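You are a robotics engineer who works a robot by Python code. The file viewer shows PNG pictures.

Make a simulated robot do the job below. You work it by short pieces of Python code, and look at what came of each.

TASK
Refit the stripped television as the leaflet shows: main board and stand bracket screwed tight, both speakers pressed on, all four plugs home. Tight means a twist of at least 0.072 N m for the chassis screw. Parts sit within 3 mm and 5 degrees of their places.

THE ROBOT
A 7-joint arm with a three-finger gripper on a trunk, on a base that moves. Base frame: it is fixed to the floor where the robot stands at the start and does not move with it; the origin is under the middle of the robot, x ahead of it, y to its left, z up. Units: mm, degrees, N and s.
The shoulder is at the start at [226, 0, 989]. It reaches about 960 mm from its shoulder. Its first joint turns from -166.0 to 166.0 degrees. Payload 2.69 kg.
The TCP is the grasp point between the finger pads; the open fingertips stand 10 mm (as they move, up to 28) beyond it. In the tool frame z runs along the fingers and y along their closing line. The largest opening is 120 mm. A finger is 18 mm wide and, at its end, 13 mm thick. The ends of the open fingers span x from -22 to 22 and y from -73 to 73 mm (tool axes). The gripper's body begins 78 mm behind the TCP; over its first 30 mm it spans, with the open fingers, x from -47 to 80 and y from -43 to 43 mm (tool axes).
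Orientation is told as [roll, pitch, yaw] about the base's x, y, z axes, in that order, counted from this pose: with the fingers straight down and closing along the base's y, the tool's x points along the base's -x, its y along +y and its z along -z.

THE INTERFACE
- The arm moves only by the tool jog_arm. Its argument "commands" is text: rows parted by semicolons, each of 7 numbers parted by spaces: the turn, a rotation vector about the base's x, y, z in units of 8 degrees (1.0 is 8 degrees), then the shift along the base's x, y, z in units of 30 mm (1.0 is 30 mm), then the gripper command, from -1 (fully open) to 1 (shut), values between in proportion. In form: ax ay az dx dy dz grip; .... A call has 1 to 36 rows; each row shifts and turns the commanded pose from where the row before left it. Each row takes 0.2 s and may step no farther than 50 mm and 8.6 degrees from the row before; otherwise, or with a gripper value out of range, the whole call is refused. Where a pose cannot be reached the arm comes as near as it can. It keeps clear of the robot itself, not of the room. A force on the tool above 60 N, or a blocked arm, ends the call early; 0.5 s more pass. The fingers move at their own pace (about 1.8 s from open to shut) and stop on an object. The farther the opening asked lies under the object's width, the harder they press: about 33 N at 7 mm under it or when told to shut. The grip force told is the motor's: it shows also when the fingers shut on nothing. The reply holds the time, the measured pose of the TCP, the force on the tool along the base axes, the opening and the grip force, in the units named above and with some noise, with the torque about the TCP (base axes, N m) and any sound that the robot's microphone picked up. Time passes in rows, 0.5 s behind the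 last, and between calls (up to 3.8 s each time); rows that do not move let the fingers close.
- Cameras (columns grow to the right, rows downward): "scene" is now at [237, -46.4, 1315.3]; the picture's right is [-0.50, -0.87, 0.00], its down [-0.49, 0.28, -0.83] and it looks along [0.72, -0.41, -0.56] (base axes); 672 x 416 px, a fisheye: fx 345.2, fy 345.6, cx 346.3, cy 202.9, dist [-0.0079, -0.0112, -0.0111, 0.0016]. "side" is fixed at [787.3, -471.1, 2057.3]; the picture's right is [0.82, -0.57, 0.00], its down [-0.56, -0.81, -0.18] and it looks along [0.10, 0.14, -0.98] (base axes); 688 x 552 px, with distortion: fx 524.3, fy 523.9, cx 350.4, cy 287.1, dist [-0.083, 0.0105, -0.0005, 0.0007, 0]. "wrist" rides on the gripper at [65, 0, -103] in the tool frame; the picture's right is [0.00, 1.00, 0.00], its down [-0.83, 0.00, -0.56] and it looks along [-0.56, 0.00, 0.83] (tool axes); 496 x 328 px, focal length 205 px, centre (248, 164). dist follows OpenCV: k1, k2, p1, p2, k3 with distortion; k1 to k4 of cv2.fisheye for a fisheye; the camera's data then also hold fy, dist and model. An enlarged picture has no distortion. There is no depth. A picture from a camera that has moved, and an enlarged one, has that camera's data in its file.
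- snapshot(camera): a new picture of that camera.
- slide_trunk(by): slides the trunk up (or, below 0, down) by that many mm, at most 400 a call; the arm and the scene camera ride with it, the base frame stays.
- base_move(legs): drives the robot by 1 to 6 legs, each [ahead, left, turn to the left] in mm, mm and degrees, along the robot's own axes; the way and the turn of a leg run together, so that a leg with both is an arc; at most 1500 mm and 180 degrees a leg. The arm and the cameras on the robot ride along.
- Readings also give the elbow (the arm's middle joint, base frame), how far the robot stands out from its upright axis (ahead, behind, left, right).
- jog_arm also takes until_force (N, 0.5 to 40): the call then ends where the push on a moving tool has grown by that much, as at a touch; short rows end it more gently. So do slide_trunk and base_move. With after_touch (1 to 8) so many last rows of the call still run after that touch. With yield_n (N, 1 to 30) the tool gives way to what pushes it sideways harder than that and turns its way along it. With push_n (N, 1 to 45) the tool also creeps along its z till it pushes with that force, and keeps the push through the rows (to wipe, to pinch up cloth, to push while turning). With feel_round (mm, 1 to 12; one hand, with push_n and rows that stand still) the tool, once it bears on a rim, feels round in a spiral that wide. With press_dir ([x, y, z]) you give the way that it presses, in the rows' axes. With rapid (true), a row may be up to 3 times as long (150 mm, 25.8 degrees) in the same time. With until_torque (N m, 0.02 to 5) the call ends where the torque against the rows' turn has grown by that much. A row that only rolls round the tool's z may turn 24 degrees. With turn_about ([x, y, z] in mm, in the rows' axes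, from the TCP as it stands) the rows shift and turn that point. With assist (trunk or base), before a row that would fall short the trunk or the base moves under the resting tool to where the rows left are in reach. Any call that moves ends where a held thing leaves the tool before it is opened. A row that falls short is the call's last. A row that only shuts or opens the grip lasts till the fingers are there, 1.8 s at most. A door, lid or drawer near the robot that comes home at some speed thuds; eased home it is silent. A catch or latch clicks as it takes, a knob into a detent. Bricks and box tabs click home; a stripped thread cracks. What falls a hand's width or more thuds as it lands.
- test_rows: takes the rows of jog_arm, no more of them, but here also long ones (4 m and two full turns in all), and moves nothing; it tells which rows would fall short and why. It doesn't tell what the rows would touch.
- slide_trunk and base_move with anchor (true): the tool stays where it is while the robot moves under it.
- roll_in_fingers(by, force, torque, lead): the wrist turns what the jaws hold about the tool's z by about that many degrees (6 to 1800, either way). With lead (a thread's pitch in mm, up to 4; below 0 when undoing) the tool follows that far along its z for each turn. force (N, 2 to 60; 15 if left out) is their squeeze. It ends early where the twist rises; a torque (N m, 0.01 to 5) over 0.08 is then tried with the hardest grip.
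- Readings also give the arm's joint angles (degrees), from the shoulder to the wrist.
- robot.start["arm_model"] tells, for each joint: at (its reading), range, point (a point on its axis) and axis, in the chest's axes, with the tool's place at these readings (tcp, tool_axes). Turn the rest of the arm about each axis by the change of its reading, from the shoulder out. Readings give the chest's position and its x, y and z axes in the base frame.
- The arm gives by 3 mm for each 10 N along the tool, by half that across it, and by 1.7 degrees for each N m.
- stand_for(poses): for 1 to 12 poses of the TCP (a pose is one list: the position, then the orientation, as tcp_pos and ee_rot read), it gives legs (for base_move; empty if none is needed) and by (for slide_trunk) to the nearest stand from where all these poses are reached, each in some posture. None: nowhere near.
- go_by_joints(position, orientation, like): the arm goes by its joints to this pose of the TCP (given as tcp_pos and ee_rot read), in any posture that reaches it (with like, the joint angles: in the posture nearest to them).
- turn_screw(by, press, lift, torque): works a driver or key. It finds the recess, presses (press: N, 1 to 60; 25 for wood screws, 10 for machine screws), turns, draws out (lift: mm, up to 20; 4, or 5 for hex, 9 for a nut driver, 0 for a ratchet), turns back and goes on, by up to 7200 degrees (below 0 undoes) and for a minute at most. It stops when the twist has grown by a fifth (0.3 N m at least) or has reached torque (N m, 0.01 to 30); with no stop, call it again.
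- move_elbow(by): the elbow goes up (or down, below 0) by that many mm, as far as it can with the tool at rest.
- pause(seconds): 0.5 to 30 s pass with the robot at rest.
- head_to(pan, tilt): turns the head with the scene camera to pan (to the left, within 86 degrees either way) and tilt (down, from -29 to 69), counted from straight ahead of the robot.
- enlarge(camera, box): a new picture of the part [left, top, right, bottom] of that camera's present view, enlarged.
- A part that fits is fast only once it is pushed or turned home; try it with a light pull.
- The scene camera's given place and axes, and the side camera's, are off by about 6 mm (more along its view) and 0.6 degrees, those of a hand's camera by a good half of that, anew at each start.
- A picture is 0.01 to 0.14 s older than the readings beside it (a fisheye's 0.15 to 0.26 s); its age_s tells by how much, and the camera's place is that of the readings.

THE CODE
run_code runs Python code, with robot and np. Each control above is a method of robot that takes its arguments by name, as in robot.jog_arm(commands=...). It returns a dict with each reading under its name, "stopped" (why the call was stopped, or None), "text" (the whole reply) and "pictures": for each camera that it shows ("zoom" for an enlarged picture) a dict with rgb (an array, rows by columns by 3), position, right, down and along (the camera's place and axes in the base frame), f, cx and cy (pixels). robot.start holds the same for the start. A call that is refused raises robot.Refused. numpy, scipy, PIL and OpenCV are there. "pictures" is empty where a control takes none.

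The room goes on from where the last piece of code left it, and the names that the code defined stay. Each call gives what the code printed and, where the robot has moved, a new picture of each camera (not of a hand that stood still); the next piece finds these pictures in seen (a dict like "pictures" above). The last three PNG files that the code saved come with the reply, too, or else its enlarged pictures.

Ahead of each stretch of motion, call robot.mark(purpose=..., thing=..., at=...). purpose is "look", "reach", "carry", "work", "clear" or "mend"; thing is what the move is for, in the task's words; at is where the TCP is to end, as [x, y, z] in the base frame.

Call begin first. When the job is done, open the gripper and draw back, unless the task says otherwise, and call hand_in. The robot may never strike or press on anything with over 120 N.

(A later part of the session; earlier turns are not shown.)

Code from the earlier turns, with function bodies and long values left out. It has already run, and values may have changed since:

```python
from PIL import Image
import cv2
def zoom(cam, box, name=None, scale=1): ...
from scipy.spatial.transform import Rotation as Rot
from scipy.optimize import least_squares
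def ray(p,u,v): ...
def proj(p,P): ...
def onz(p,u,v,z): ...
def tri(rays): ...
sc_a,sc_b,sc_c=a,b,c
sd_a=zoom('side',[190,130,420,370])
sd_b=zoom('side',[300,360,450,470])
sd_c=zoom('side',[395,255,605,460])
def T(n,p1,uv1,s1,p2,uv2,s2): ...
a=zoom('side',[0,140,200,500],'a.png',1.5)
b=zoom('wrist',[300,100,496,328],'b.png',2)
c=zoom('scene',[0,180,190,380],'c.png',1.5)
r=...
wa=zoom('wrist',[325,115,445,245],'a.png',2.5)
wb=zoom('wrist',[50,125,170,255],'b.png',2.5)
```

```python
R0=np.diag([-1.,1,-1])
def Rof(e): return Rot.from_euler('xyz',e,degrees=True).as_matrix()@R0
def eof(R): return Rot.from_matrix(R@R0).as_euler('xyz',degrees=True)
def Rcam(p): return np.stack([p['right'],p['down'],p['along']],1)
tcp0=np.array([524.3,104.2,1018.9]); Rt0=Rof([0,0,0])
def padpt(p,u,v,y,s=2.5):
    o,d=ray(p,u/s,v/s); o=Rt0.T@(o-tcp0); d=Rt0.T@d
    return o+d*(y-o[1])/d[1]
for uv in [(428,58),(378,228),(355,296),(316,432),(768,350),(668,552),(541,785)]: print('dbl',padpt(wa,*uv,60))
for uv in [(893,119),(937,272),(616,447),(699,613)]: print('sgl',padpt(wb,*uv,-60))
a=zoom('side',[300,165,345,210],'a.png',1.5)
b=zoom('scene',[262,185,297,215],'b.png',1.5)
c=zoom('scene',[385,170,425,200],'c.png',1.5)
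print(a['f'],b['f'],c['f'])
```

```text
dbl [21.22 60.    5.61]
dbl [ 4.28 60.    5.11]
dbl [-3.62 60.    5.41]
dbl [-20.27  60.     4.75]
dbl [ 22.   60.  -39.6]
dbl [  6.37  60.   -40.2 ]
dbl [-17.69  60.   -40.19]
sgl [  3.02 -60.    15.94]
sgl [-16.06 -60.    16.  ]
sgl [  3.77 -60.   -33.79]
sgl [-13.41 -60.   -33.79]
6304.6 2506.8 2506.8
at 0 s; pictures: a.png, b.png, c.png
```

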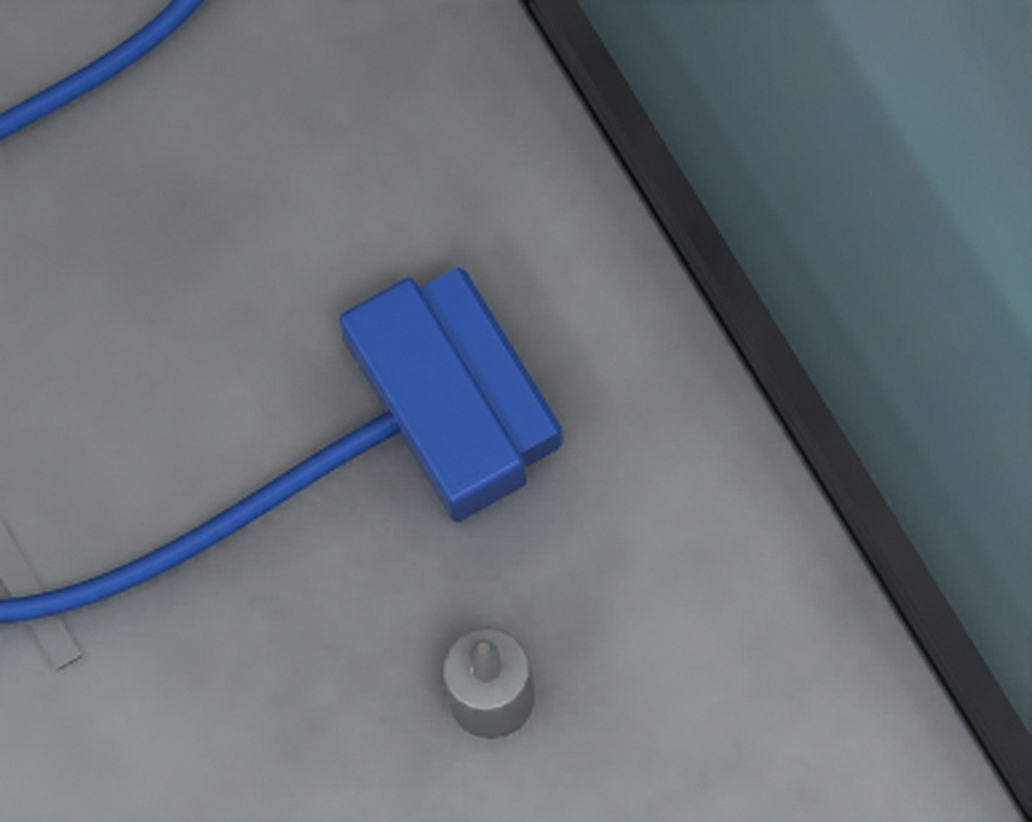

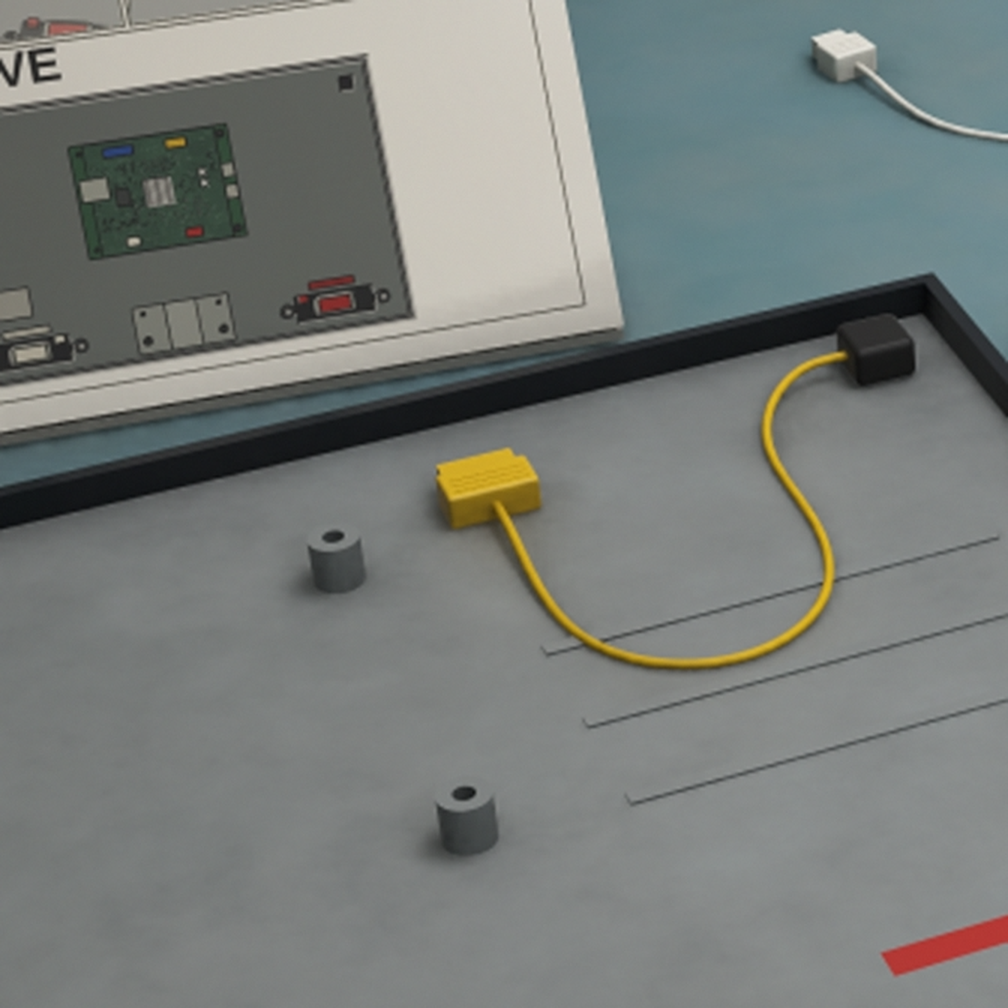

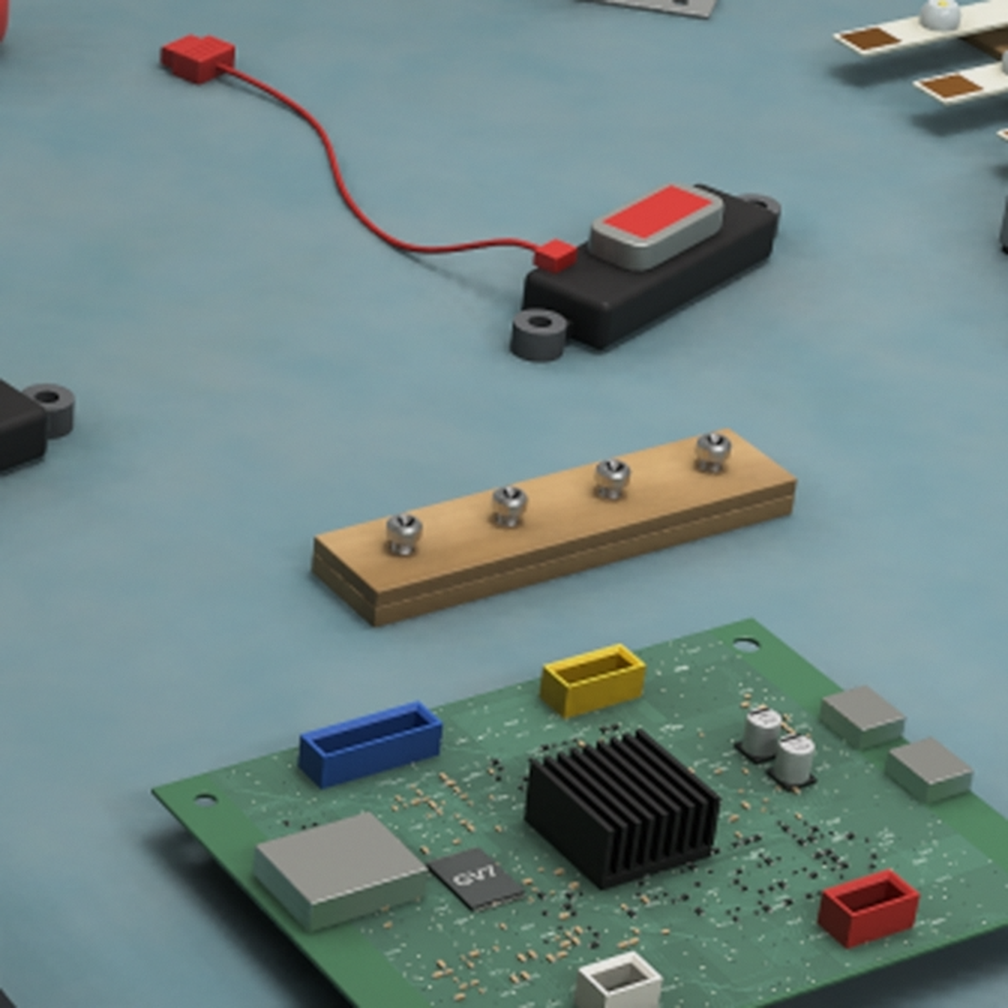

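```python
from scipy import ndimage as ndi
CAL={'side':np.zeros(6),'scene':np.zeros(6),'wrist':np.zeros(6)}   # rotvec(deg), t(mm) in camera frame
def orth(M):
    U,_,V=np.linalg.svd(M); return U@V
class View:
    n=0
    def __init__(s,cam):
        p=robot.snapshot(camera=cam)['pictures'][cam]
        s.cam=cam; s.p=p; s.o=np.array(p['position'],float); s.R=orth(Rcam(p)); s.d=np.zeros(6); View.n+=1; s.id=View.n
        s.stand=STAND[0]
    def pose(s):
        c=CAL[s.cam]; R=s.R@Rot.from_rotvec(np.radians(c[:3])).as_matrix(); o=s.o+s.R@c[3:]
        R=Rot.from_rotvec(np.radians(s.d[:3])).as_matrix()@R; o=o+s.d[3:]
        return o,R
    def pix(s,P):
        o,R=s.pose(); q=(np.array(P,float)-o)@R; p=s.p; x,y=q[0]/q[2],q[1]/q[2]
        if s.cam=='side':
            k=p['dist']; r2=x*x+y*y; g=1+k[0]*r2+k[1]*r2*r2
            x,y=x*g+2*k[2]*x*y+k[3]*(r2+2*x*x), y*g+k[2]*(r2+2*y*y)+2*k[3]*x*y
        elif s.cam=='scene':
            k=p['dist']; r=np.hypot(x,y); t=np.arctan(r); td=t*(1+k[0]*t**2+k[1]*t**4+k[2]*t**6+k[3]*t**8); x,y=x*td/r,y*td/r
        return np.array([p['cx']+p['f']*x,p['cy']+p.get('fy',p['f'])*y]),q[2]
    def box(s,b):
        H,W=s.p['rgb'].shape[:2]
        b=[int(max(0,b[0])),int(max(0,b[1])),int(min(W,b[2])),int(min(H,b[3]))]
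        return Pic(s,robot.enlarge(camera=s.cam,box=b)['pictures']['zoom'])
    def at(s,P,half=20):
        uv,zz=s.pix(P); h=max(8,half*s.p['f']/zz)
        return s.box([uv[0]-h,uv[1]-h,uv[0]+h,uv[1]+h])
    def full(s): return Pic(s,s.p)
class Pic:
    def __init__(s,v,z):
        s.v=v; s.rgb=z['rgb']; s.f=z['f']; s.cx=z['cx']; s.cy=z['cy']; s.Rz=v.R.T@orth(Rcam(z))
    # pixel coordinates: continuous, pixel i spans i..i+1
    def cdir(s,u,v):
        d=s.Rz@np.array([(u-s.cx)/s.f,(v-s.cy)/s.f,1]); return d/np.linalg.norm(d)
    def ray(s,u,v,sc=1):
        o,R=s.v.pose(); return o,R@s.cdir(u/sc,v/sc)
    def onz(s,u,v,z,sc=1):
        o,d=s.ray(u,v,sc); return o+d*(z-o[2])/d[2]
    def proj(s,P):
        o,R=s.v.pose(); q=(np.array(P,float)-o)@(R@s.Rz)
        return np.stack([s.cx+s.f*q[...,0]/q[...,2],s.cy+s.f*q[...,1]/q[...,2]],-1)
    def sample(s,P):
        uv=s.proj(P)-0.5
        return np.stack([ndi.map_coordinates(s.rgb[...,k].astype(float),[uv[...,1],uv[...,0]],order=1) for k in range(3)],-1)
    def ortho(s,C,half=10,res=0.1):
        g=np.arange(-half,half+res/2,res); X,Y=np.meshgrid(C[0]-g,C[1]-g,indexing='ij')  # up=+x, left=+y
        return s.sample(np.stack([X,Y,np.full_like(X,C[2])],-1)).astype(np.uint8)
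    def save(s,name,sc=2,pts=(),lines=()):
        im=cv2.resize(s.rgb,None,fx=sc,fy=sc,interpolation=cv2.INTER_CUBIC)
        for P in pts:
            uv=s.proj(P)*sc-0.5; cv2.drawMarker(im,(int(round(uv[0])),int(round(uv[1]))),(255,0,255),cv2.MARKER_CROSS,11,1)
        for L in lines:
            uv=((s.proj(L)*sc-0.5)*16).round().astype(np.int32); cv2.polylines(im,[uv],False,(0,255,0),1,cv2.LINE_AA,4)
        Image.fromarray(im).save(name)
STAND=[0]
def circ(C,r,n=49):
    t=np.linspace(0,2*np.pi,n); return np.array(C,float)+np.stack([r*np.cos(t),r*np.sin(t),0*t],-1)
def fitcirc(pic,C,r,search=8,pol=1,res=0.1):
    # pol=1: dark inside; -1 bright inside; 0 any
    half=search+r+2; im=pic.ortho(C,half,res).astype(np.float32).mean(-1); im=cv2.GaussianBlur(im,(0,0),1.0)
    n=int((r+1.2)/res); g=np.arange(-n,n+1)*res; rr=np.hypot(*np.meshgrid(g,g))
    K=(rr-r)*np.exp(-(rr-r)**2/(2*0.35**2))/np.maximum(rr,0.3); K[K>0]/=K[K>0].sum(); K[K<0]/=-K[K<0].sum()
    S=cv2.filter2D(im,-1,K.astype(np.float32)); S=np.abs(S) if pol==0 else S*pol
    m=int((r+2)/res); S2=S[m:-m,m:-m]; i,j=np.unravel_index(S2.argmax(),S2.shape); i+=m;j+=m
    di=0.5*(S[i-1,j]-S[i+1,j])/(S[i-1,j]-2*S[i,j]+S[i+1,j]); dj=0.5*(S[i,j-1]-S[i,j+1])/(S[i,j-1]-2*S[i,j]+S[i,j+1])
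    return np.array([C[0]+half-(i+di)*res,C[1]+half-(j+dj)*res,C[2]]),S[i,j]
LM={};OBS=[];TILES=[]
def tile(pic,P,r,label):
    im=np.ascontiguousarray(pic.ortho(P,10,0.1)); 
    if r: cv2.circle(im,(100,100),int(round(r*10)),(255,0,255),1)
    cv2.drawMarker(im,(100,100),(0,255,0),cv2.MARKER_CROSS,7,1)
    cv2.putText(im,label,(2,12),cv2.FONT_HERSHEY_SIMPLEX,0.45,(255,255,0),1); TILES.append(im)
def sheet(name='t.png',cols=6):
    global TILES
    T_=TILES+[np.zeros_like(TILES[0])]*((-len(TILES))%cols)
    Image.fromarray(np.vstack([np.hstack(T_[i:i+cols]) for i in range(0,len(T_),cols)])).save(name); TILES=[]
def addobs(v,name,P):
    o,R=v.pose(); d=(P-o)@R; OBS.append((v,name,d/np.linalg.norm(d)))
RAD={}
def see(v,name,search=8,add=True):
    C=LM[name]; r,pol=RAD[name]; pic=v.at(C,search+r+6); P,s=fitcirc(pic,C,r,search,pol)
    if add: addobs(v,name,P)
    tile(pic,P,r,f'{v.cam}{v.id} {name}'); return P
LM.update(bFR=np.array([963.3,-222.5,825]),bNR=np.array([858.1,-215.1,825]),kL=np.array([760.6,-90.9,823]),kR=np.array([754.7,-172.7,823]),
 h1=np.array([806.2,-464.6,811.5]),h2=np.array([794.8,-615.8,811.5]),h3=np.array([689.2,-608.6,811.5]),h4=np.array([700.5,-457.4,811.5]))
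for k in ['bFR','bNR','kL','kR']: RAD[k]=(2.3,1)
RAD.update(h1=(2.6,1),h4=(2.6,1),h2=(3.3,1),h3=(3.3,1))
VS=View('side'); vc0=View('scene'); vw0=View('wrist')
for k in LM: see(VS,k,6); see(vc0,k,6)
see(vw0,'kL',14)
sheet()
```

```text
at 0 s; pictures: t.png
```

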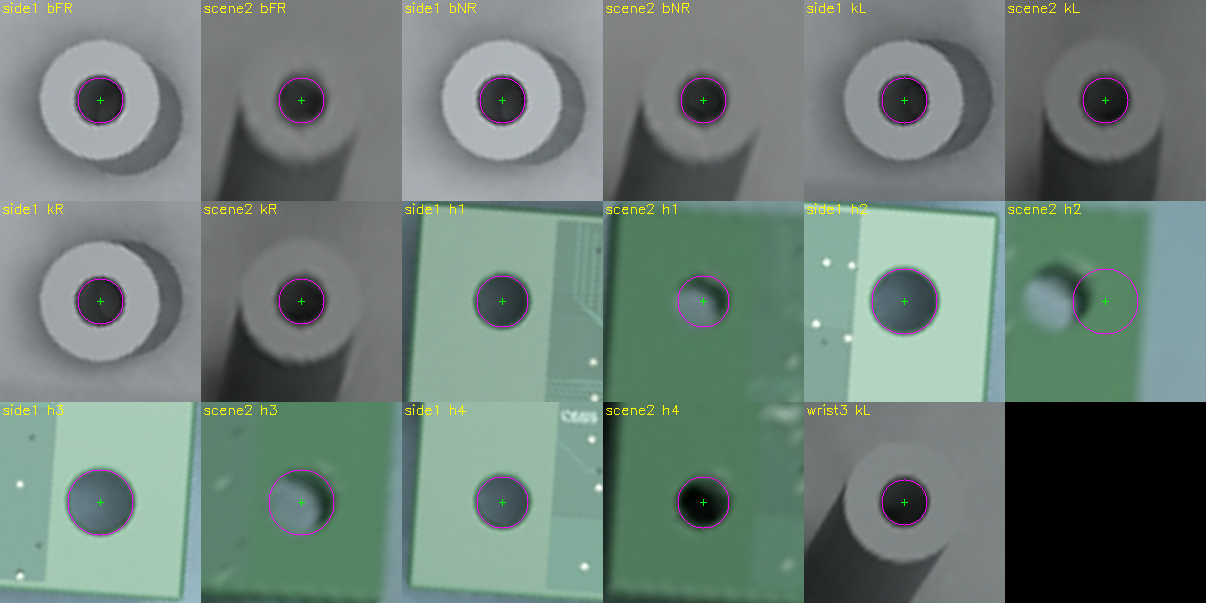

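```python
CH={'gray':lambda im:im.mean(-1),'green':lambda im:300*(im[...,1]-im[...,2])/(im.sum(-1)+60),'red':lambda im:im[...,0]-im[...,1]}
def fitcirc(pic,C,r,search=8,pol=1,res=0.1,ch='gray'):
    half=search+r+2; im=CH[ch](pic.ortho(C,half,res).astype(np.float32)); im=cv2.GaussianBlur(im,(0,0),1.0)
    n=int((r+1.2)/res); g=np.arange(-n,n+1)*res; rr=np.hypot(*np.meshgrid(g,g))
    K=(rr-r)*np.exp(-(rr-r)**2/(2*0.35**2))/np.maximum(rr,0.3); K[K>0]/=K[K>0].sum(); K[K<0]/=-K[K<0].sum()
    S=cv2.filter2D(im,-1,K.astype(np.float32)); S=np.abs(S) if pol==0 else S*pol
    m=int((r+2)/res); S2=S[m:-m,m:-m]; i,j=np.unravel_index(S2.argmax(),S2.shape); i+=m;j+=m
    di=0.5*(S[i-1,j]-S[i+1,j])/(S[i-1,j]-2*S[i,j]+S[i+1,j]); dj=0.5*(S[i,j-1]-S[i,j+1])/(S[i,j-1]-2*S[i,j]+S[i,j+1])
    return np.array([C[0]+half-(i+di)*res,C[1]+half-(j+dj)*res,C[2]]),S[i,j]
def fitrect(pic,C,a,b,yaw,search=8,pol=1,res=0.2,ch='gray'):
    # half sizes a (along yawed x), b (along yawed y); pol=1 dark inside
    r=np.hypot(a,b); half=search+r+2; im=CH[ch](pic.ortho(C,half,res).astype(np.float32))
    n=int((r+1.5)/res); g=-np.arange(-n,n+1)*res; X,Y=np.meshgrid(g,g,indexing='ij'); c,s_=np.cos(np.radians(yaw)),np.sin(np.radians(yaw))
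    D=np.maximum(np.abs(c*X+s_*Y)-a,np.abs(-s_*X+c*Y)-b); K=D*np.exp(-D**2/(2*0.5**2)); K[K>0]/=K[K>0].sum(); K[K<0]/=-K[K<0].sum()
    S=cv2.filter2D(im,-1,K.astype(np.float32))*pol
    m=int((r+2)/res); S2=S[m:-m,m:-m]; i,j=np.unravel_index(S2.argmax(),S2.shape); i+=m;j+=m
    di=0.5*(S[i-1,j]-S[i+1,j])/(S[i-1,j]-2*S[i,j]+S[i+1,j]); dj=0.5*(S[i,j-1]-S[i,j+1])/(S[i,j-1]-2*S[i,j]+S[i,j+1])
    return np.array([C[0]+half-(i+di)*res,C[1]+half-(j+dj)*res,C[2]]),S[i,j]
def tile(pic,P,r,label,half=10):
    im=np.ascontiguousarray(pic.ortho(P,half,half/100)[:201,:201]); 
    if r: cv2.circle(im,(100,100),int(round(r*100/half)),(255,0,255),1)
    cv2.drawMarker(im,(100,100),(0,255,0),cv2.MARKER_CROSS,7,1)
    cv2.putText(im,label,(2,12),cv2.FONT_HERSHEY_SIMPLEX,0.45,(255,255,0),1); TILES.append(im)
RECT={}
def see(v,name,search=8,add=True):
    C=LM[name]
    if name in RECT:
        a,b,yaw,pol,ch=RECT[name]; pic=v.at(C,search+b+6); P,s=fitrect(pic,C,a,b,yaw,search,pol,ch=ch); tile(pic,P,b,f'{v.cam}{v.id} {name}',b+6)
    else:
        r,pol,ch=RAD[name]; pic=v.at(C,search+r+6); P,s=fitcirc(pic,C,r,search,pol,ch=ch); tile(pic,P,r,f'{v.cam}{v.id} {name}')
    if add: addobs(v,name,P)
    return P
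def drop(v,*names): OBS[:]=[o for o in OBS if not(o[0] is v and o[1] in names)]
for k in ['bFR','bNR','kL','kR']: RAD[k]=(2.45,1,'gray')
RAD.update(h1=(2.7,1,'green'),h4=(2.7,1,'green'),h2=(3.4,1,'green'),h3=(3.4,1,'green'))
LM['ws']=onz(sd_a,300/1.5,275/1.5,812); LM['rs']=onz(sd_a,521/1.5,658/1.5,812)
RECT['ws']=(4,25,-4.1,-1,'gray'); RECT['rs']=(4,25,-4.1,-1,'red')
OBS.clear()
for k in LM: see(VS,k,6); see(vc0,k,6)
see(vw0,'kL',14); see(vw0,'ws',10)
sheet()
# ---- arm model
AM=robot.start['arm_model']; Q0=np.array(AM['at']); QL=np.array(AM['range']); AP=np.array(AM['point']); AX=np.array(AM['axis']); AX/=np.linalg.norm(AX,axis=1)[:,None]
def fk(q):
    R=np.eye(3);t=np.zeros(3);pts=[]
    for i in range(7):
        pts.append(R@AP[i]+t)
        Ri=Rot.from_rotvec(AX[i]*np.radians(q[i]-Q0[i])).as_matrix(); t=R@(AP[i]-Ri@AP[i])+t; R=R@Ri
    return R@np.array(AM['tcp'])+t, R@np.array(AM['tool_axes']).T, pts
print(robot.stand_for(poses=[[748,-537,845,0,0,-4],[916,-143,860,0,0,-4],[870,-668,840,0,0,-4],[760,-90,850,0,0,-4]])['text'])
```

```text
legs: [[225.0, -300.0, 0.0]]
by: 0.0
at 0 s; pictures: scene, wrist, side, t.png
```

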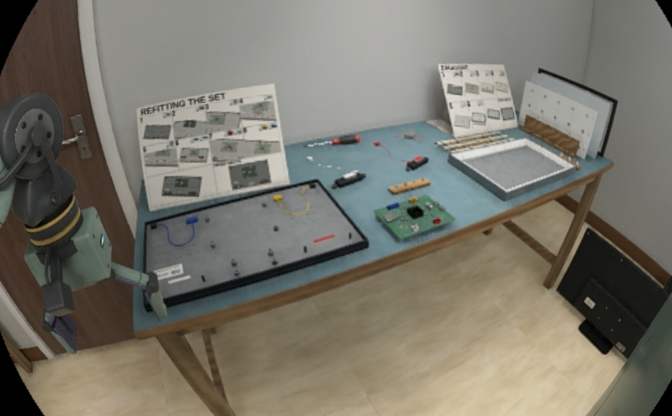

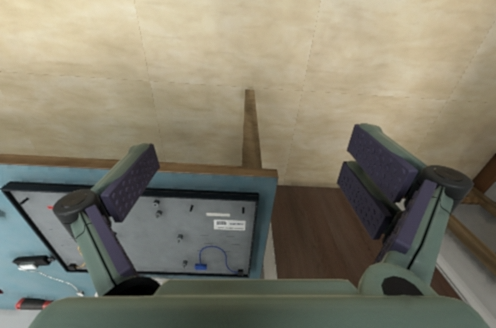

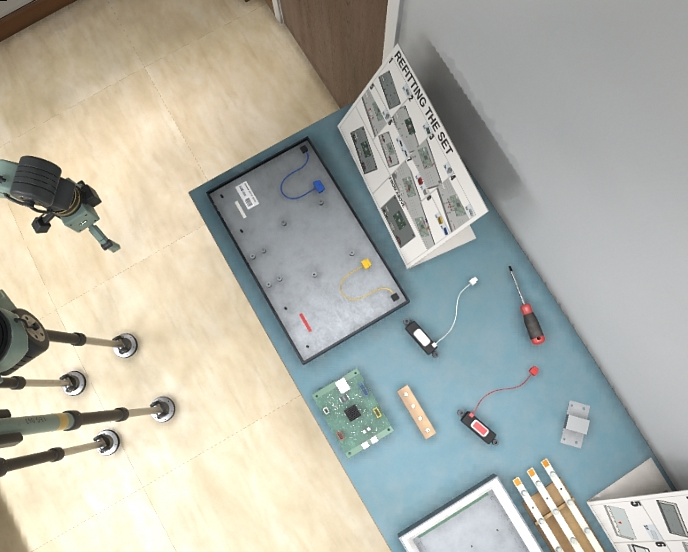

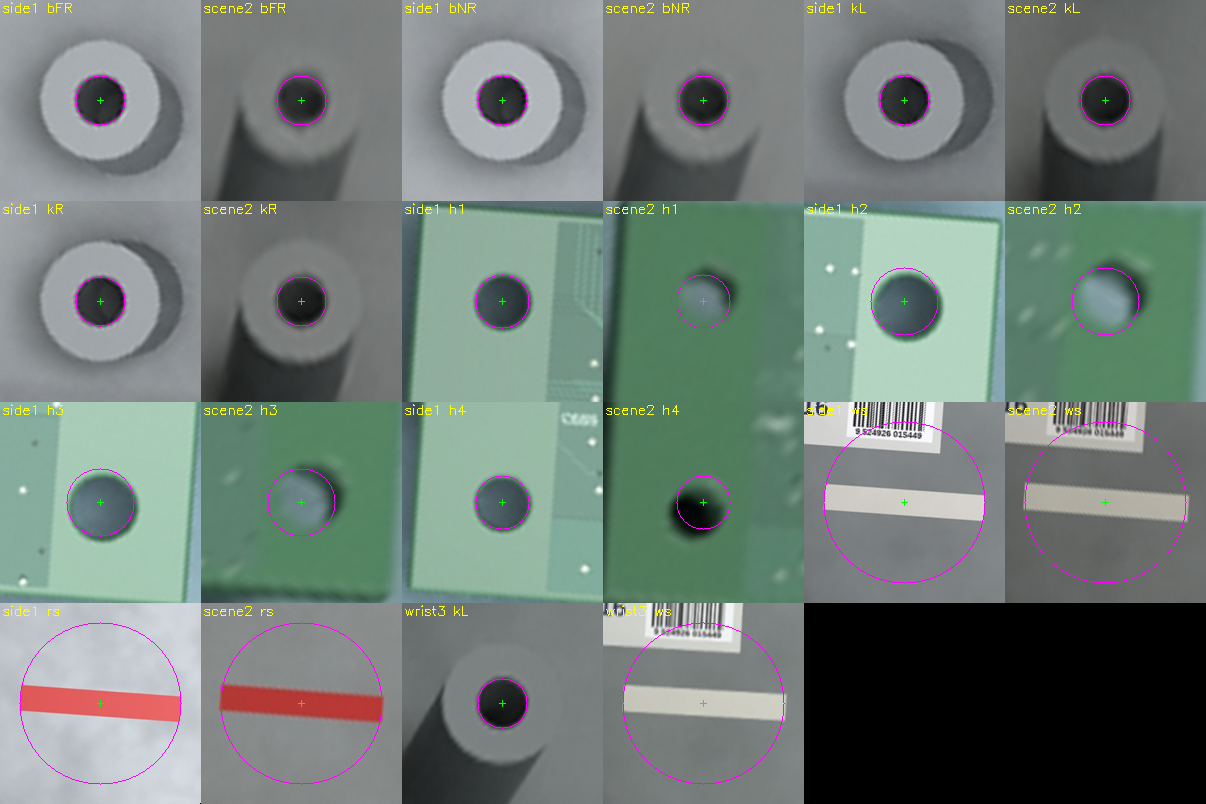

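```python
def _diff(im):
    n=im.shape[0]//2; k=min(n,55); med=np.median(im[n-k:n+k,n-k:n+k].reshape(-1,3),0)
    return -np.minimum(np.linalg.norm(im-med,axis=-1),0.22*np.linalg.norm(med))
CH['diff']=_diff
RAD.update(h1=(2.8,1,'diff'),h4=(2.8,1,'diff'),h2=(3.5,1,'diff'),h3=(3.5,1,'diff'))
for v in (VS,vc0):
    drop(v,'h1','h2','h3','h4')
    for k in ['h1','h2','h3','h4']: see(v,k,3)
sheet(cols=4)
S={}
def upd(r,show=True):
    S.update({k:v for k,v in r.items() if k not in('pictures',)})
    S['p']=np.array(r['tcp_pos'],float); S['R']=Rof(r['ee_rot'])
    if show: print(r['text'])
    return r
robot.mark(purpose='reach',thing='main board',at=[748,-537,843])
r=upd(robot.base_move(legs=[[225,-300,0]]))
```

```text
time: 3.6
tcp_pos: [752.0, -191.8, 1018.8]
ee_rot: [0.0, -0.1, -0.1]
wrist_force: [0.5, 0.9, 0.2]
ft_torque: [-0.05, -0.02, 0.03]
gripper_width: 119.9
grasp_force: 0.1
joint angles: [-85.6, 107.5, 53.4, 121.8, -125.9, -109.0, -48.2]
elbow: [507.8, 36.4, 1115.7]
trunk travel left (down, up): [-566.0, 47.0]
robot x, y, heading: [224.5, -294.1, -0.2]
stands out: [575.0, 306.0, 408.0, 306.0]
chest position: [353.5, -293.2, 989.3]
chest axes: [[1.0, -0.0026, 0.0003], [0.0026, 1.0, -0.0005], [-0.0003, 0.0005, 1.0]]
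head pan, tilt: [-29.8, 34.2]
at 4 s; pictures: scene, wrist, side, t.png
```

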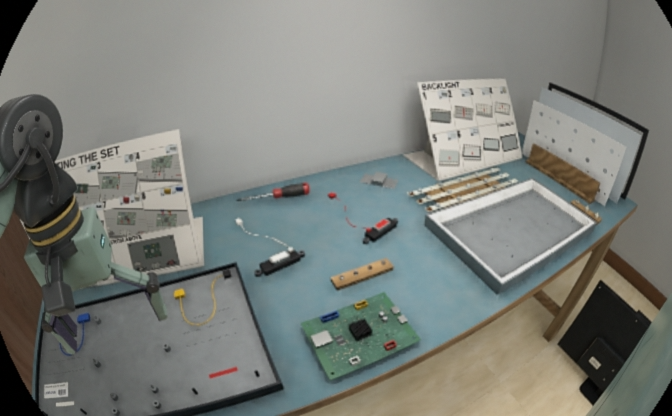

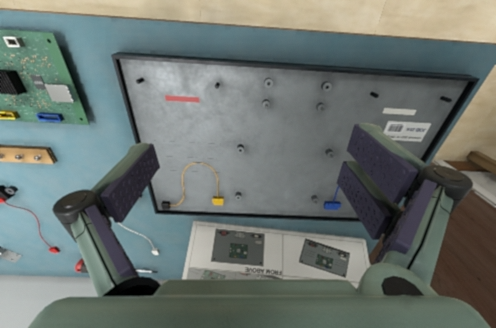

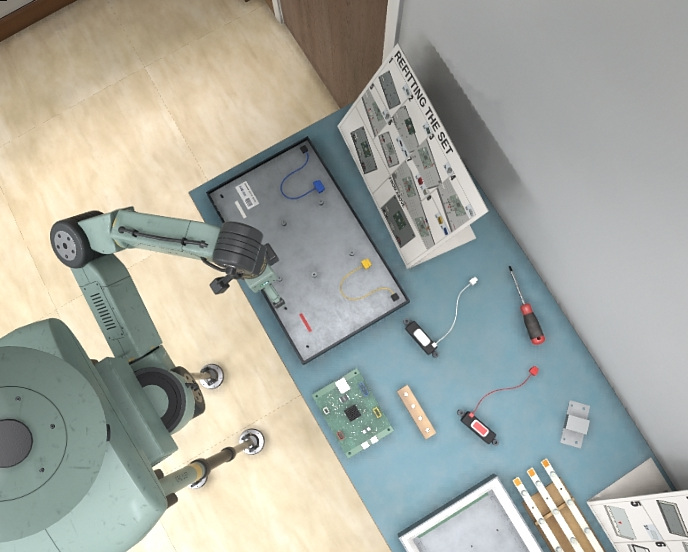

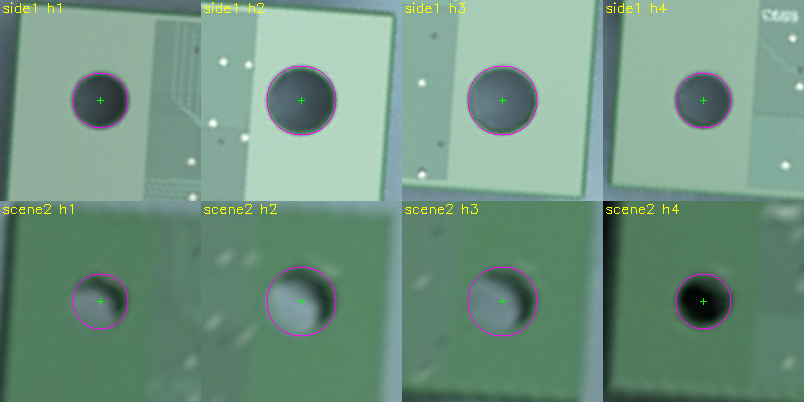

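```python
STAND[0]=1
vc1=View('scene'); vw1=View('wrist')
print(vw1.o, S['p'], S['R'].T@(vw1.o-S['p']))
print(vw0.o, Rof(robot.start['ee_rot']).T@(vw0.o-np.array(robot.start['tcp_pos'])))
for k in ['bFR','bNR','kL','kR','ws','rs']: print(k,see(vw1,k,12)-LM[k])
for k in ['bFR','bNR','kR','rs','h1','h2','h3','h4']: print(k,see(vc1,k,7)-LM[k])
for k in ['h1','h4']: print(k,see(vw1,k,10)-LM[k])
sheet()
```

```text
[ 686.  -190.6 1120.8] [ 752.  -191.8 1018.8] [  65.82    1.08 -102.12]
[ 458.7  104.9 1119.8] [  64.62    0.9  -100.91]
bFR [-6.89 10.62  0.  ]
bNR [-0.95 12.51  0.  ]
kL [-4.61 11.82  0.  ]
kR [-3.3  11.18  0.  ]
ws [-5.49 13.58  0.  ]
rs [-0.22 10.18  0.  ]
bFR [3.3  0.53 0.  ]
bNR [3.59 6.47 0.  ]
kR [-3.77  1.95  0.  ]
rs [2.53 6.79 0.  ]
h1 [1.79 3.84 0.  ]
h2 [2.26 1.88 0.  ]
h3 [0.91 1.99 0.  ]
h4 [0.36 3.93 0.  ]
h1 [2.12 9.98 0.  ]
h4 [1.48 9.   0.  ]
at 4 s; pictures: t.png
```

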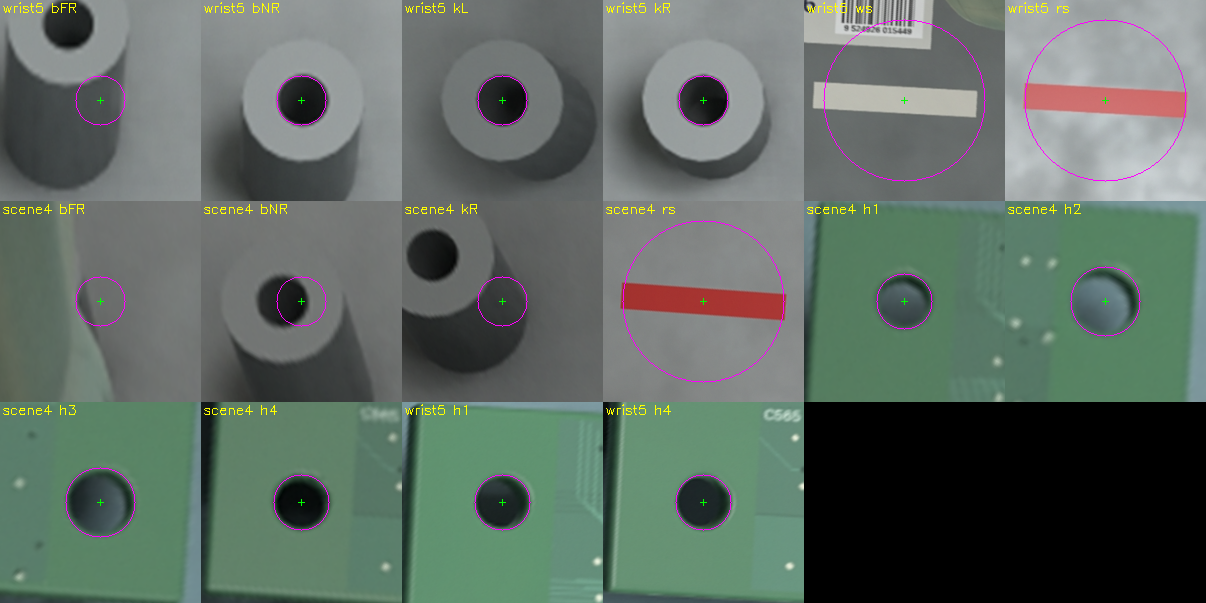

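```python
drop(vw1,'bFR','ws'); drop(vc1,'bFR','bNR','kR','rs')
MO=np.array([65,0,-103.]); a_=np.arctan2(0.5555,0.8315)
MR=np.stack([[0,1,0],[-np.cos(a_),0,-np.sin(a_)],[-np.sin(a_),0,np.cos(a_)]],1)
# finger corners (tool frame) and their camera directions
def cd(p,u,v,s=2.5):
    d=np.array([(u/s-p['cx'])/p['f'],(v/s-p['cy'])/p['f'],1]);return d/np.linalg.norm(d)
FING=[(cd(wa,427,56),(22,60,10)),(cd(wa,377,230),(4,60,10)),(cd(wa,355,293),(-4,60,10)),(cd(wa,315,434),(-22,60,10)),(cd(wb,894,117),(9,-60,10)),(cd(wb,938,274),(-9,-60,10))]
PLANES=[['bFR','bNR'],['kL','kR'],['ws','rs'],['h1','h2','h3','h4']]
SIG={'wrist':(0.1,0.5),'scene':(0.1,0.7)}
def BA(verbose=True,fing=0.7):
    views=sorted({o[0] for o in OBS if o[0].cam!='side'},key=lambda v:v.id); names=sorted({o[1] for o in OBS})
    allv=views+sorted({o[0] for o in OBS if o[0].cam=='side'},key=lambda v:v.id)
    vi=np.array([allv.index(o[0]) for o in OBS]); ni=np.array([names.index(o[1]) for o in OBS]); D=np.array([o[2] for o in OBS])
    L0=np.array([LM[n] for n in names])
    x0=np.concatenate([CAL['side'],CAL['scene'],CAL['wrist']]+[v.d for v in views]+[L0.ravel()])
    VO=np.array([v.o for v in allv]); VR=np.array([v.R for v in allv]); ci=np.array([['side','scene','wrist'].index(v.cam) for v in allv]); nv=len(views)
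    sg=np.array([[SIG[v.cam][0]]*3+[SIG[v.cam][1]]*3 for v in views])
    def res(x,full=False):
        C=x[:18].reshape(3,6); d=np.vstack([x[18:18+6*nv].reshape(-1,6),np.zeros((len(allv)-nv,6))]); L=x[18+6*nv:].reshape(-1,3)
        CR=Rot.from_rotvec(np.radians(C[:,:3])).as_matrix()
        R=Rot.from_rotvec(np.radians(d[:,:3])).as_matrix()@VR@CR[ci]; o=VO+np.einsum('nij,nj->ni',VR,C[ci,3:])+d[:,3:]
        e=np.cross(L[ni]-o[vi],np.einsum('nij,nj->ni',R[vi],D))
        if full: return e
        out=[e.ravel()/0.12,(C/np.array([[.4]*3+[5]*3,[.4]*3+[5]*3,[.25]*3+[2.5]*3])).ravel(),(d[:nv]/sg).ravel(),(L-L0).ravel()/100]
        for pl in PLANES:
            ii=[names.index(n) for n in pl if n in names]
            if ii: out.append((L[ii,2]-L[ii,2].mean())/0.05)
        Rw=MR@CR[2]; ow=MO+MR@C[2,3:]
        for dd,P in FING: out.append(np.cross(np.array(P)-ow,Rw@dd)/fing)
        return np.concatenate(out)
    s=least_squares(res,x0,loss='soft_l1',f_scale=3); x=s.x
    for i,c in enumerate(['side','scene','wrist']): CAL[c]=x[6*i:6*i+6].copy()
    for i,v in enumerate(views): v.d=x[18+6*i:24+6*i].copy()
    for i,n in enumerate(names): LM[n]=x[18+6*nv+3*i:21+6*nv+3*i].copy()
    e=np.linalg.norm(res(x,True),axis=1)
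    if verbose:
        print('cost',round(s.cost,1),'rms',np.sqrt((e**2).mean()).round(3),[(OBS[i][0].id,OBS[i][1],round(e[i],2)) for i in np.argsort(-e)[:4]])
        print(CAL)
        for v in views[-8:]: print(v.cam,v.id,v.d)
        for n in names: print(n,LM[n])
BA()
for k in ['bFR','ws']: print(k,see(vw1,k,4)-LM[k])
for k in ['bNR','kR','kL','rs']: print(k,see(vc1,k,4)-LM[k])
sheet(); BA()
```

```text
cost 11.4 rms 0.037 [(5, 'bNR', np.float64(0.08)), (4, 'h2', np.float64(0.07)), (2, 'h2', np.float64(0.06)), (1, 'kL', np.float64(0.06))]
{'side': array([ 0.23, -0.38, -0.68, -3.42, -1.85, -2.71]), 'scene': array([ 0.19, -0.24, -0.53, -3.35,  8.79,  1.29]), 'wrist': array([ 0.01, -0.08,  0.11, -1.61, -3.93, -0.68])}
scene 2 [-0.05 -0.01  0.02 -0.38  0.34  0.27]
wrist 3 [-0.04 -0.1  -0.01  0.26 -0.12  0.2 ]
scene 4 [ 0.03  0.01  0.01  0.36 -0.25 -0.41]
wrist 5 [ 0.05  0.08 -0.03 -0.23  0.04 -0.15]
bFR [ 956.25 -210.63  826.23]
bNR [ 850.86 -204.42  826.24]
h1 [ 802.21 -454.15  811.92]
h2 [ 793.34 -605.28  811.91]
h3 [ 687.9  -599.08  811.91]
h4 [ 696.74 -447.88  811.9 ]
kL [751.22 -81.85 824.41]
kR [ 746.44 -163.41  824.41]
rs [ 770.05 -288.52  814.79]
ws [789.32  39.86 814.79]
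bFR [ 0.15 -0.05  0.  ]
ws [ 0.  -0.2  0. ]
bNR [-0.04  0.1   0.  ]
kR [-0.14  0.06  0.  ]
kL [-0.16  0.04  0.  ]
rs [-0.09  0.08  0.  ]
cost 11.8 rms 0.035 [(5, 'bNR', np.float64(0.08)), (4, 'h2', np.float64(0.07)), (2, 'h2', np.float64(0.06)), (2, 'h1', np.float64(0.05))]
{'side': array([ 0.23, -0.37, -0.68, -3.88, -1.76, -2.46]), 'scene': array([ 0.2 , -0.24, -0.52, -3.43,  9.05,  1.32]), 'wrist': array([ 0.04, -0.06,  0.12, -1.68, -3.86, -0.68])}
scene 2 [-0.06 -0.02  0.02 -0.44  0.36  0.25]
wrist 3 [-0.04 -0.11 -0.01  0.28 -0.13  0.2 ]
scene 4 [ 0.03  0.02  0.    0.41 -0.27 -0.39]
wrist 5 [ 0.05  0.09 -0.03 -0.24  0.05 -0.15]
bFR [ 956.08 -210.53  826.21]
bNR [ 850.69 -204.3   826.21]
h1 [ 802.03 -453.99  811.83]
h2 [ 793.13 -605.09  811.82]
h3 [ 687.71 -598.87  811.83]
h4 [ 696.59 -447.72  811.82]
kL [751.08 -81.74 824.35]
kR [ 746.28 -163.28  824.34]
rs [ 769.88 -288.38  814.73]
ws [789.2   39.93 814.72]
at 4 s; pictures: t.png
```

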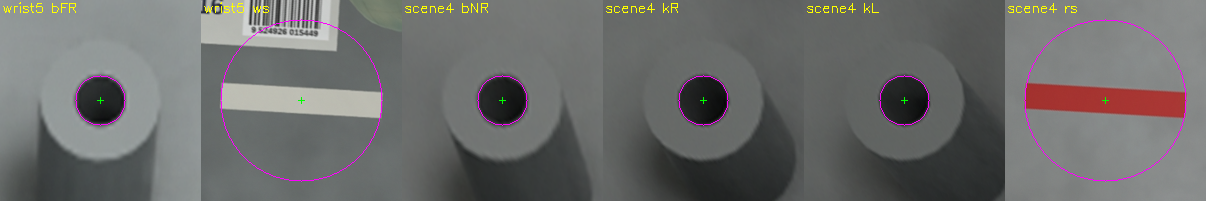

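```python
YAW=-3.37
def Rz(a): return Rot.from_euler('z',a,degrees=True).as_matrix()
EX=Rz(YAW)[:,0]; EY=Rz(YAW)[:,1]; EZ=np.array([0,0,1.])
def gridortho(pic,C,hx,hy,res,yaw=YAW,step=10,name=None):
    gx=np.arange(hx,-hx-res/2,-res); gy=np.arange(hy,-hy-res/2,-res); X,Y=np.meshgrid(gx,gy,indexing='ij'); R=Rz(yaw)
    im=np.ascontiguousarray(pic.sample(np.array(C)+X[...,None]*R[:,0]+Y[...,None]*R[:,1]).astype(np.uint8))
    for a in np.arange(-(hx//step)*step,hx+.1,step):
        for b in np.arange(-(hy//step)*step,hy+.1,step):
            cv2.drawMarker(im,(int(round((hy-b)/res)),int(round((hx-a)/res))),(255,0,255) if (a or b) else (0,255,0),cv2.MARKER_CROSS,5 if (a or b) else 11,1)
    if name: Image.fromarray(im).save(name)
    return im
BC=np.mean([LM[k] for k in ['h1','h2','h3','h4']],0); print(BC)
gridortho(VS.at(BC,100),BC,70,90,0.15,name='a.png')
CC=(LM['bFR']+LM['bNR'])/2+EY*75.7; print(CC)
LM['pF']=LM['bFR']+EY*151.4; LM['pN']=LM['bNR']+EY*151.4; LM['qL']=LM['kL']+EX*30; LM['qR']=LM['kR']+EX*30
for k in ['pF','pN','qL','qR']:
    RAD[k]=(6,-1,'gray'); print(k,see(vw1,k,3,False)-LM[k], see(vc1,k,3,False)-LM[k])
sheet(cols=4)
vc1.at(BC+[0,0,10],60).save('b.png',1.5)
```

```text
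[ 744.87 -526.42  811.83]
[ 907.83 -131.84  826.21]
pF [-0.13  0.05  0.  ] [-0.16  0.02  0.  ]
pN [-0.11  0.06  0.  ] [-0.12 -0.03  0.  ]
qL [-0.12 -0.    0.  ] [-0.3   0.02  0.  ]
qR [0.04 0.04 0.  ] [-0.22  0.02  0.  ]
at 4 s; pictures: a.png, t.png, b.png
```

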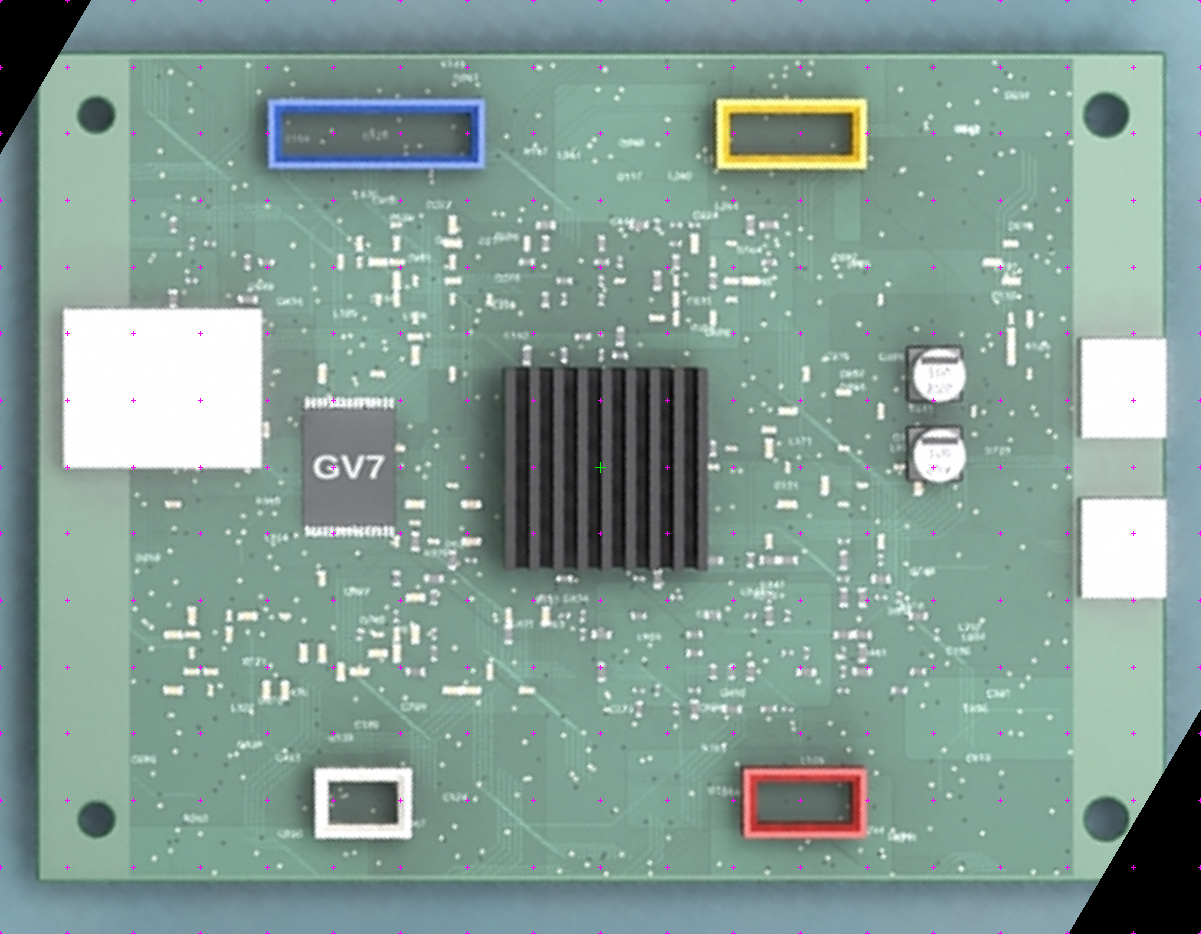

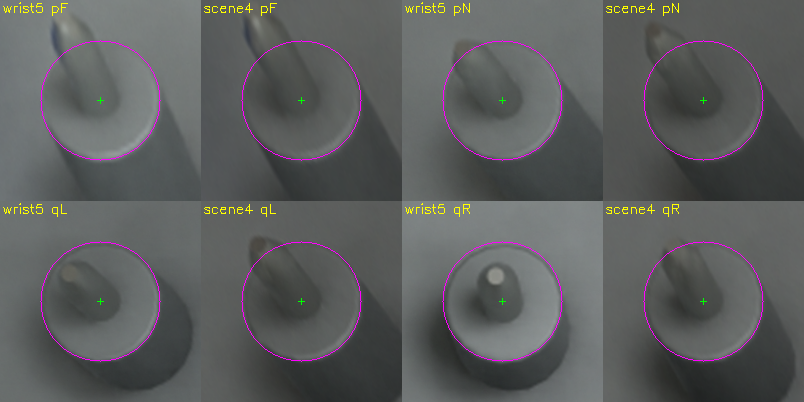

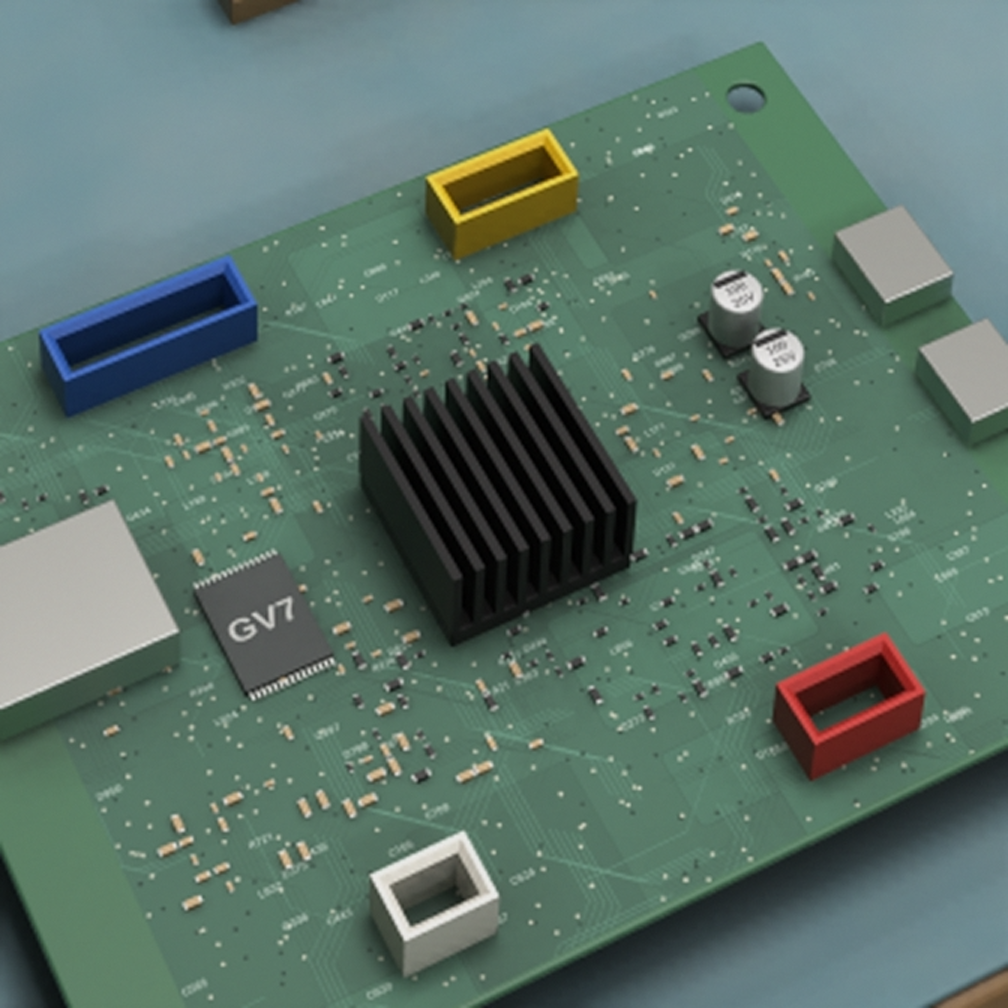

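```python
from scipy.spatial.transform import Slerp
CMD={'p':S['p'].copy(),'R':S['R'].copy(),'w':120.}
def gcmd(w): return float(np.clip(1-w/60.,-1,1))
def rows_from(poses,ws,p0=None,R0_=None):
    p=CMD['p'] if p0 is None else p0; R=CMD['R'] if R0_ is None else R0_; out=[]
    for (pp,RR),w in zip(poses,ws):
        rv=np.degrees(Rot.from_matrix(RR@R.T).as_rotvec())/8; d=(pp-p)/30
        out.append(' '.join(f'{x:.5f}' for x in [*rv,*d,gcmd(w)])); p,R=pp,RR
    return '; '.join(out)
def plan(wps,vmax=42,wmax=7.5,blend=40,nmin=1):
    P=[CMD['p']]+[np.array(w[0],float) for w in wps]; Rs=[CMD['R']]
    for w in wps: Rs.append(Rs[-1] if len(w)<2 or w[1] is None else (Rof(w[1]) if np.ndim(w[1])==1 else w[1]))
    L=[max(np.linalg.norm(P[i+1]-P[i]),1e-3) for i in range(len(wps))]
    def pose(s):
        i=min(int(s),len(wps)-1); t=s-i
        return P[i]+(P[i+1]-P[i])*t, Rot.from_rotvec(Rot.from_matrix(Rs[i+1]@Rs[i].T).as_rotvec()*t).as_matrix()@Rs[i]
    dense=[]
    for s in np.linspace(0,len(wps),120*len(wps)+1):
        p,R=pose(s); k=int(round(s))
        if 0<k<len(wps):
            b0=min(0.5,blend/L[k-1]); b1=min(0.5,blend/L[k])
            if k-b0<s<k+b1:
                t=0.5+0.5*((s-k)/b0 if s<k else (s-k)/b1); p=(1-t)**2*pose(k-b0)[0]+2*t*(1-t)*P[k]+t*t*pose(k+b1)[0]
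        dense.append((p,R))
    c=np.cumsum([0]+[max(np.linalg.norm(b[0]-a[0])/vmax,np.degrees(Rot.from_matrix(b[1]@a[1].T).magnitude())/wmax,1e-9) for a,b in zip(dense,dense[1:])])
    n=nmin
    while True:
        i=np.arange(n); v=np.minimum(1,np.minimum((i+1)*0.36,(n-i)*0.26))
        if v.sum()>=c[-1]: break
        n+=1
    out=[]
    for u in np.cumsum(v)/v.sum()*c[-1]:
        x=np.interp(u,c,np.arange(len(c))); i=min(int(x),len(c)-2); t=x-i; a,b=dense[i],dense[i+1]
        out.append((a[0]+(b[0]-a[0])*t,Rot.from_rotvec(Rot.from_matrix(b[1]@a[1].T).as_rotvec()*t).as_matrix()@a[1]))
    return out
SKIP=('time','tcp_pos','ee_rot','wrist_force','ft_torque','gripper_width','grasp_force','joint angles','elbow','trunk travel','robot x','stands out','chest','head pan')
def brief(r):
    print(f"t={r['time']} p={np.array(r['tcp_pos'])} e={np.array(r['ee_rot'])} F={np.array(r['wrist_force'])} M={np.array(r['ft_torque'])} w={r['gripper_width']} g={r['grasp_force']} q={np.array(r['joint angles']).round(0)} chest={np.array(r['chest position'])}")
    x=[l for l in r['text'].split('\n') if not l.startswith(SKIP)]
    if x: print('   ',' | '.join(x))
def run(poses,ws,**kw):
    r=upd(robot.jog_arm(commands=rows_from(poses,ws),**kw),False); brief(r)
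    print('    aim',poses[-1][0],'err',S['p']-poses[-1][0],np.degrees(Rot.from_matrix(S['R']@poses[-1][1].T).as_rotvec()))
    CMD['w']=ws[-1]
    if r['stopped'] or any(k in kw for k in('push_n','yield_n')): CMD['p']=S['p'].copy(); CMD['R']=S['R'].copy()
    else: CMD['p'],CMD['R']=poses[-1][0].copy(),poses[-1][1].copy()
    return r
def go(wps,w=None,vmax=42,wmax=7.5,blend=40,nmin=1,hold=0,wfrom=0,test=False,**kw):
    poses=plan(wps,vmax,wmax,blend,nmin); poses+=[poses[-1]]*hold
    ws=[CMD['w'] if (w is None or i<wfrom) else w for i in range(len(poses))]
    if test: print(len(poses),robot.test_rows(commands=rows_from(poses,ws))['text']); return
    return run(poses,ws,**kw)
def grip(w,n=1,**kw): return run([(CMD['p'],CMD['R'])]*n,[w]*n,**kw)
def toolpose(v):
    # tool pose from a wrist view (with its fitted offset)
    R=Rot.from_rotvec(np.radians(v.d[:3])).as_matrix()@v.R@MR.T
    return v.o+v.d[3:]-R@MO,R
wp=[([BC[0],BC[1],930],[0,0,YAW]),([BC[0],BC[1],878],None)]
go(wp,w=48,blend=60,test=True)
```

```text
12 every row is in reach
at 4 s; pictures: scene, wrist, side
```

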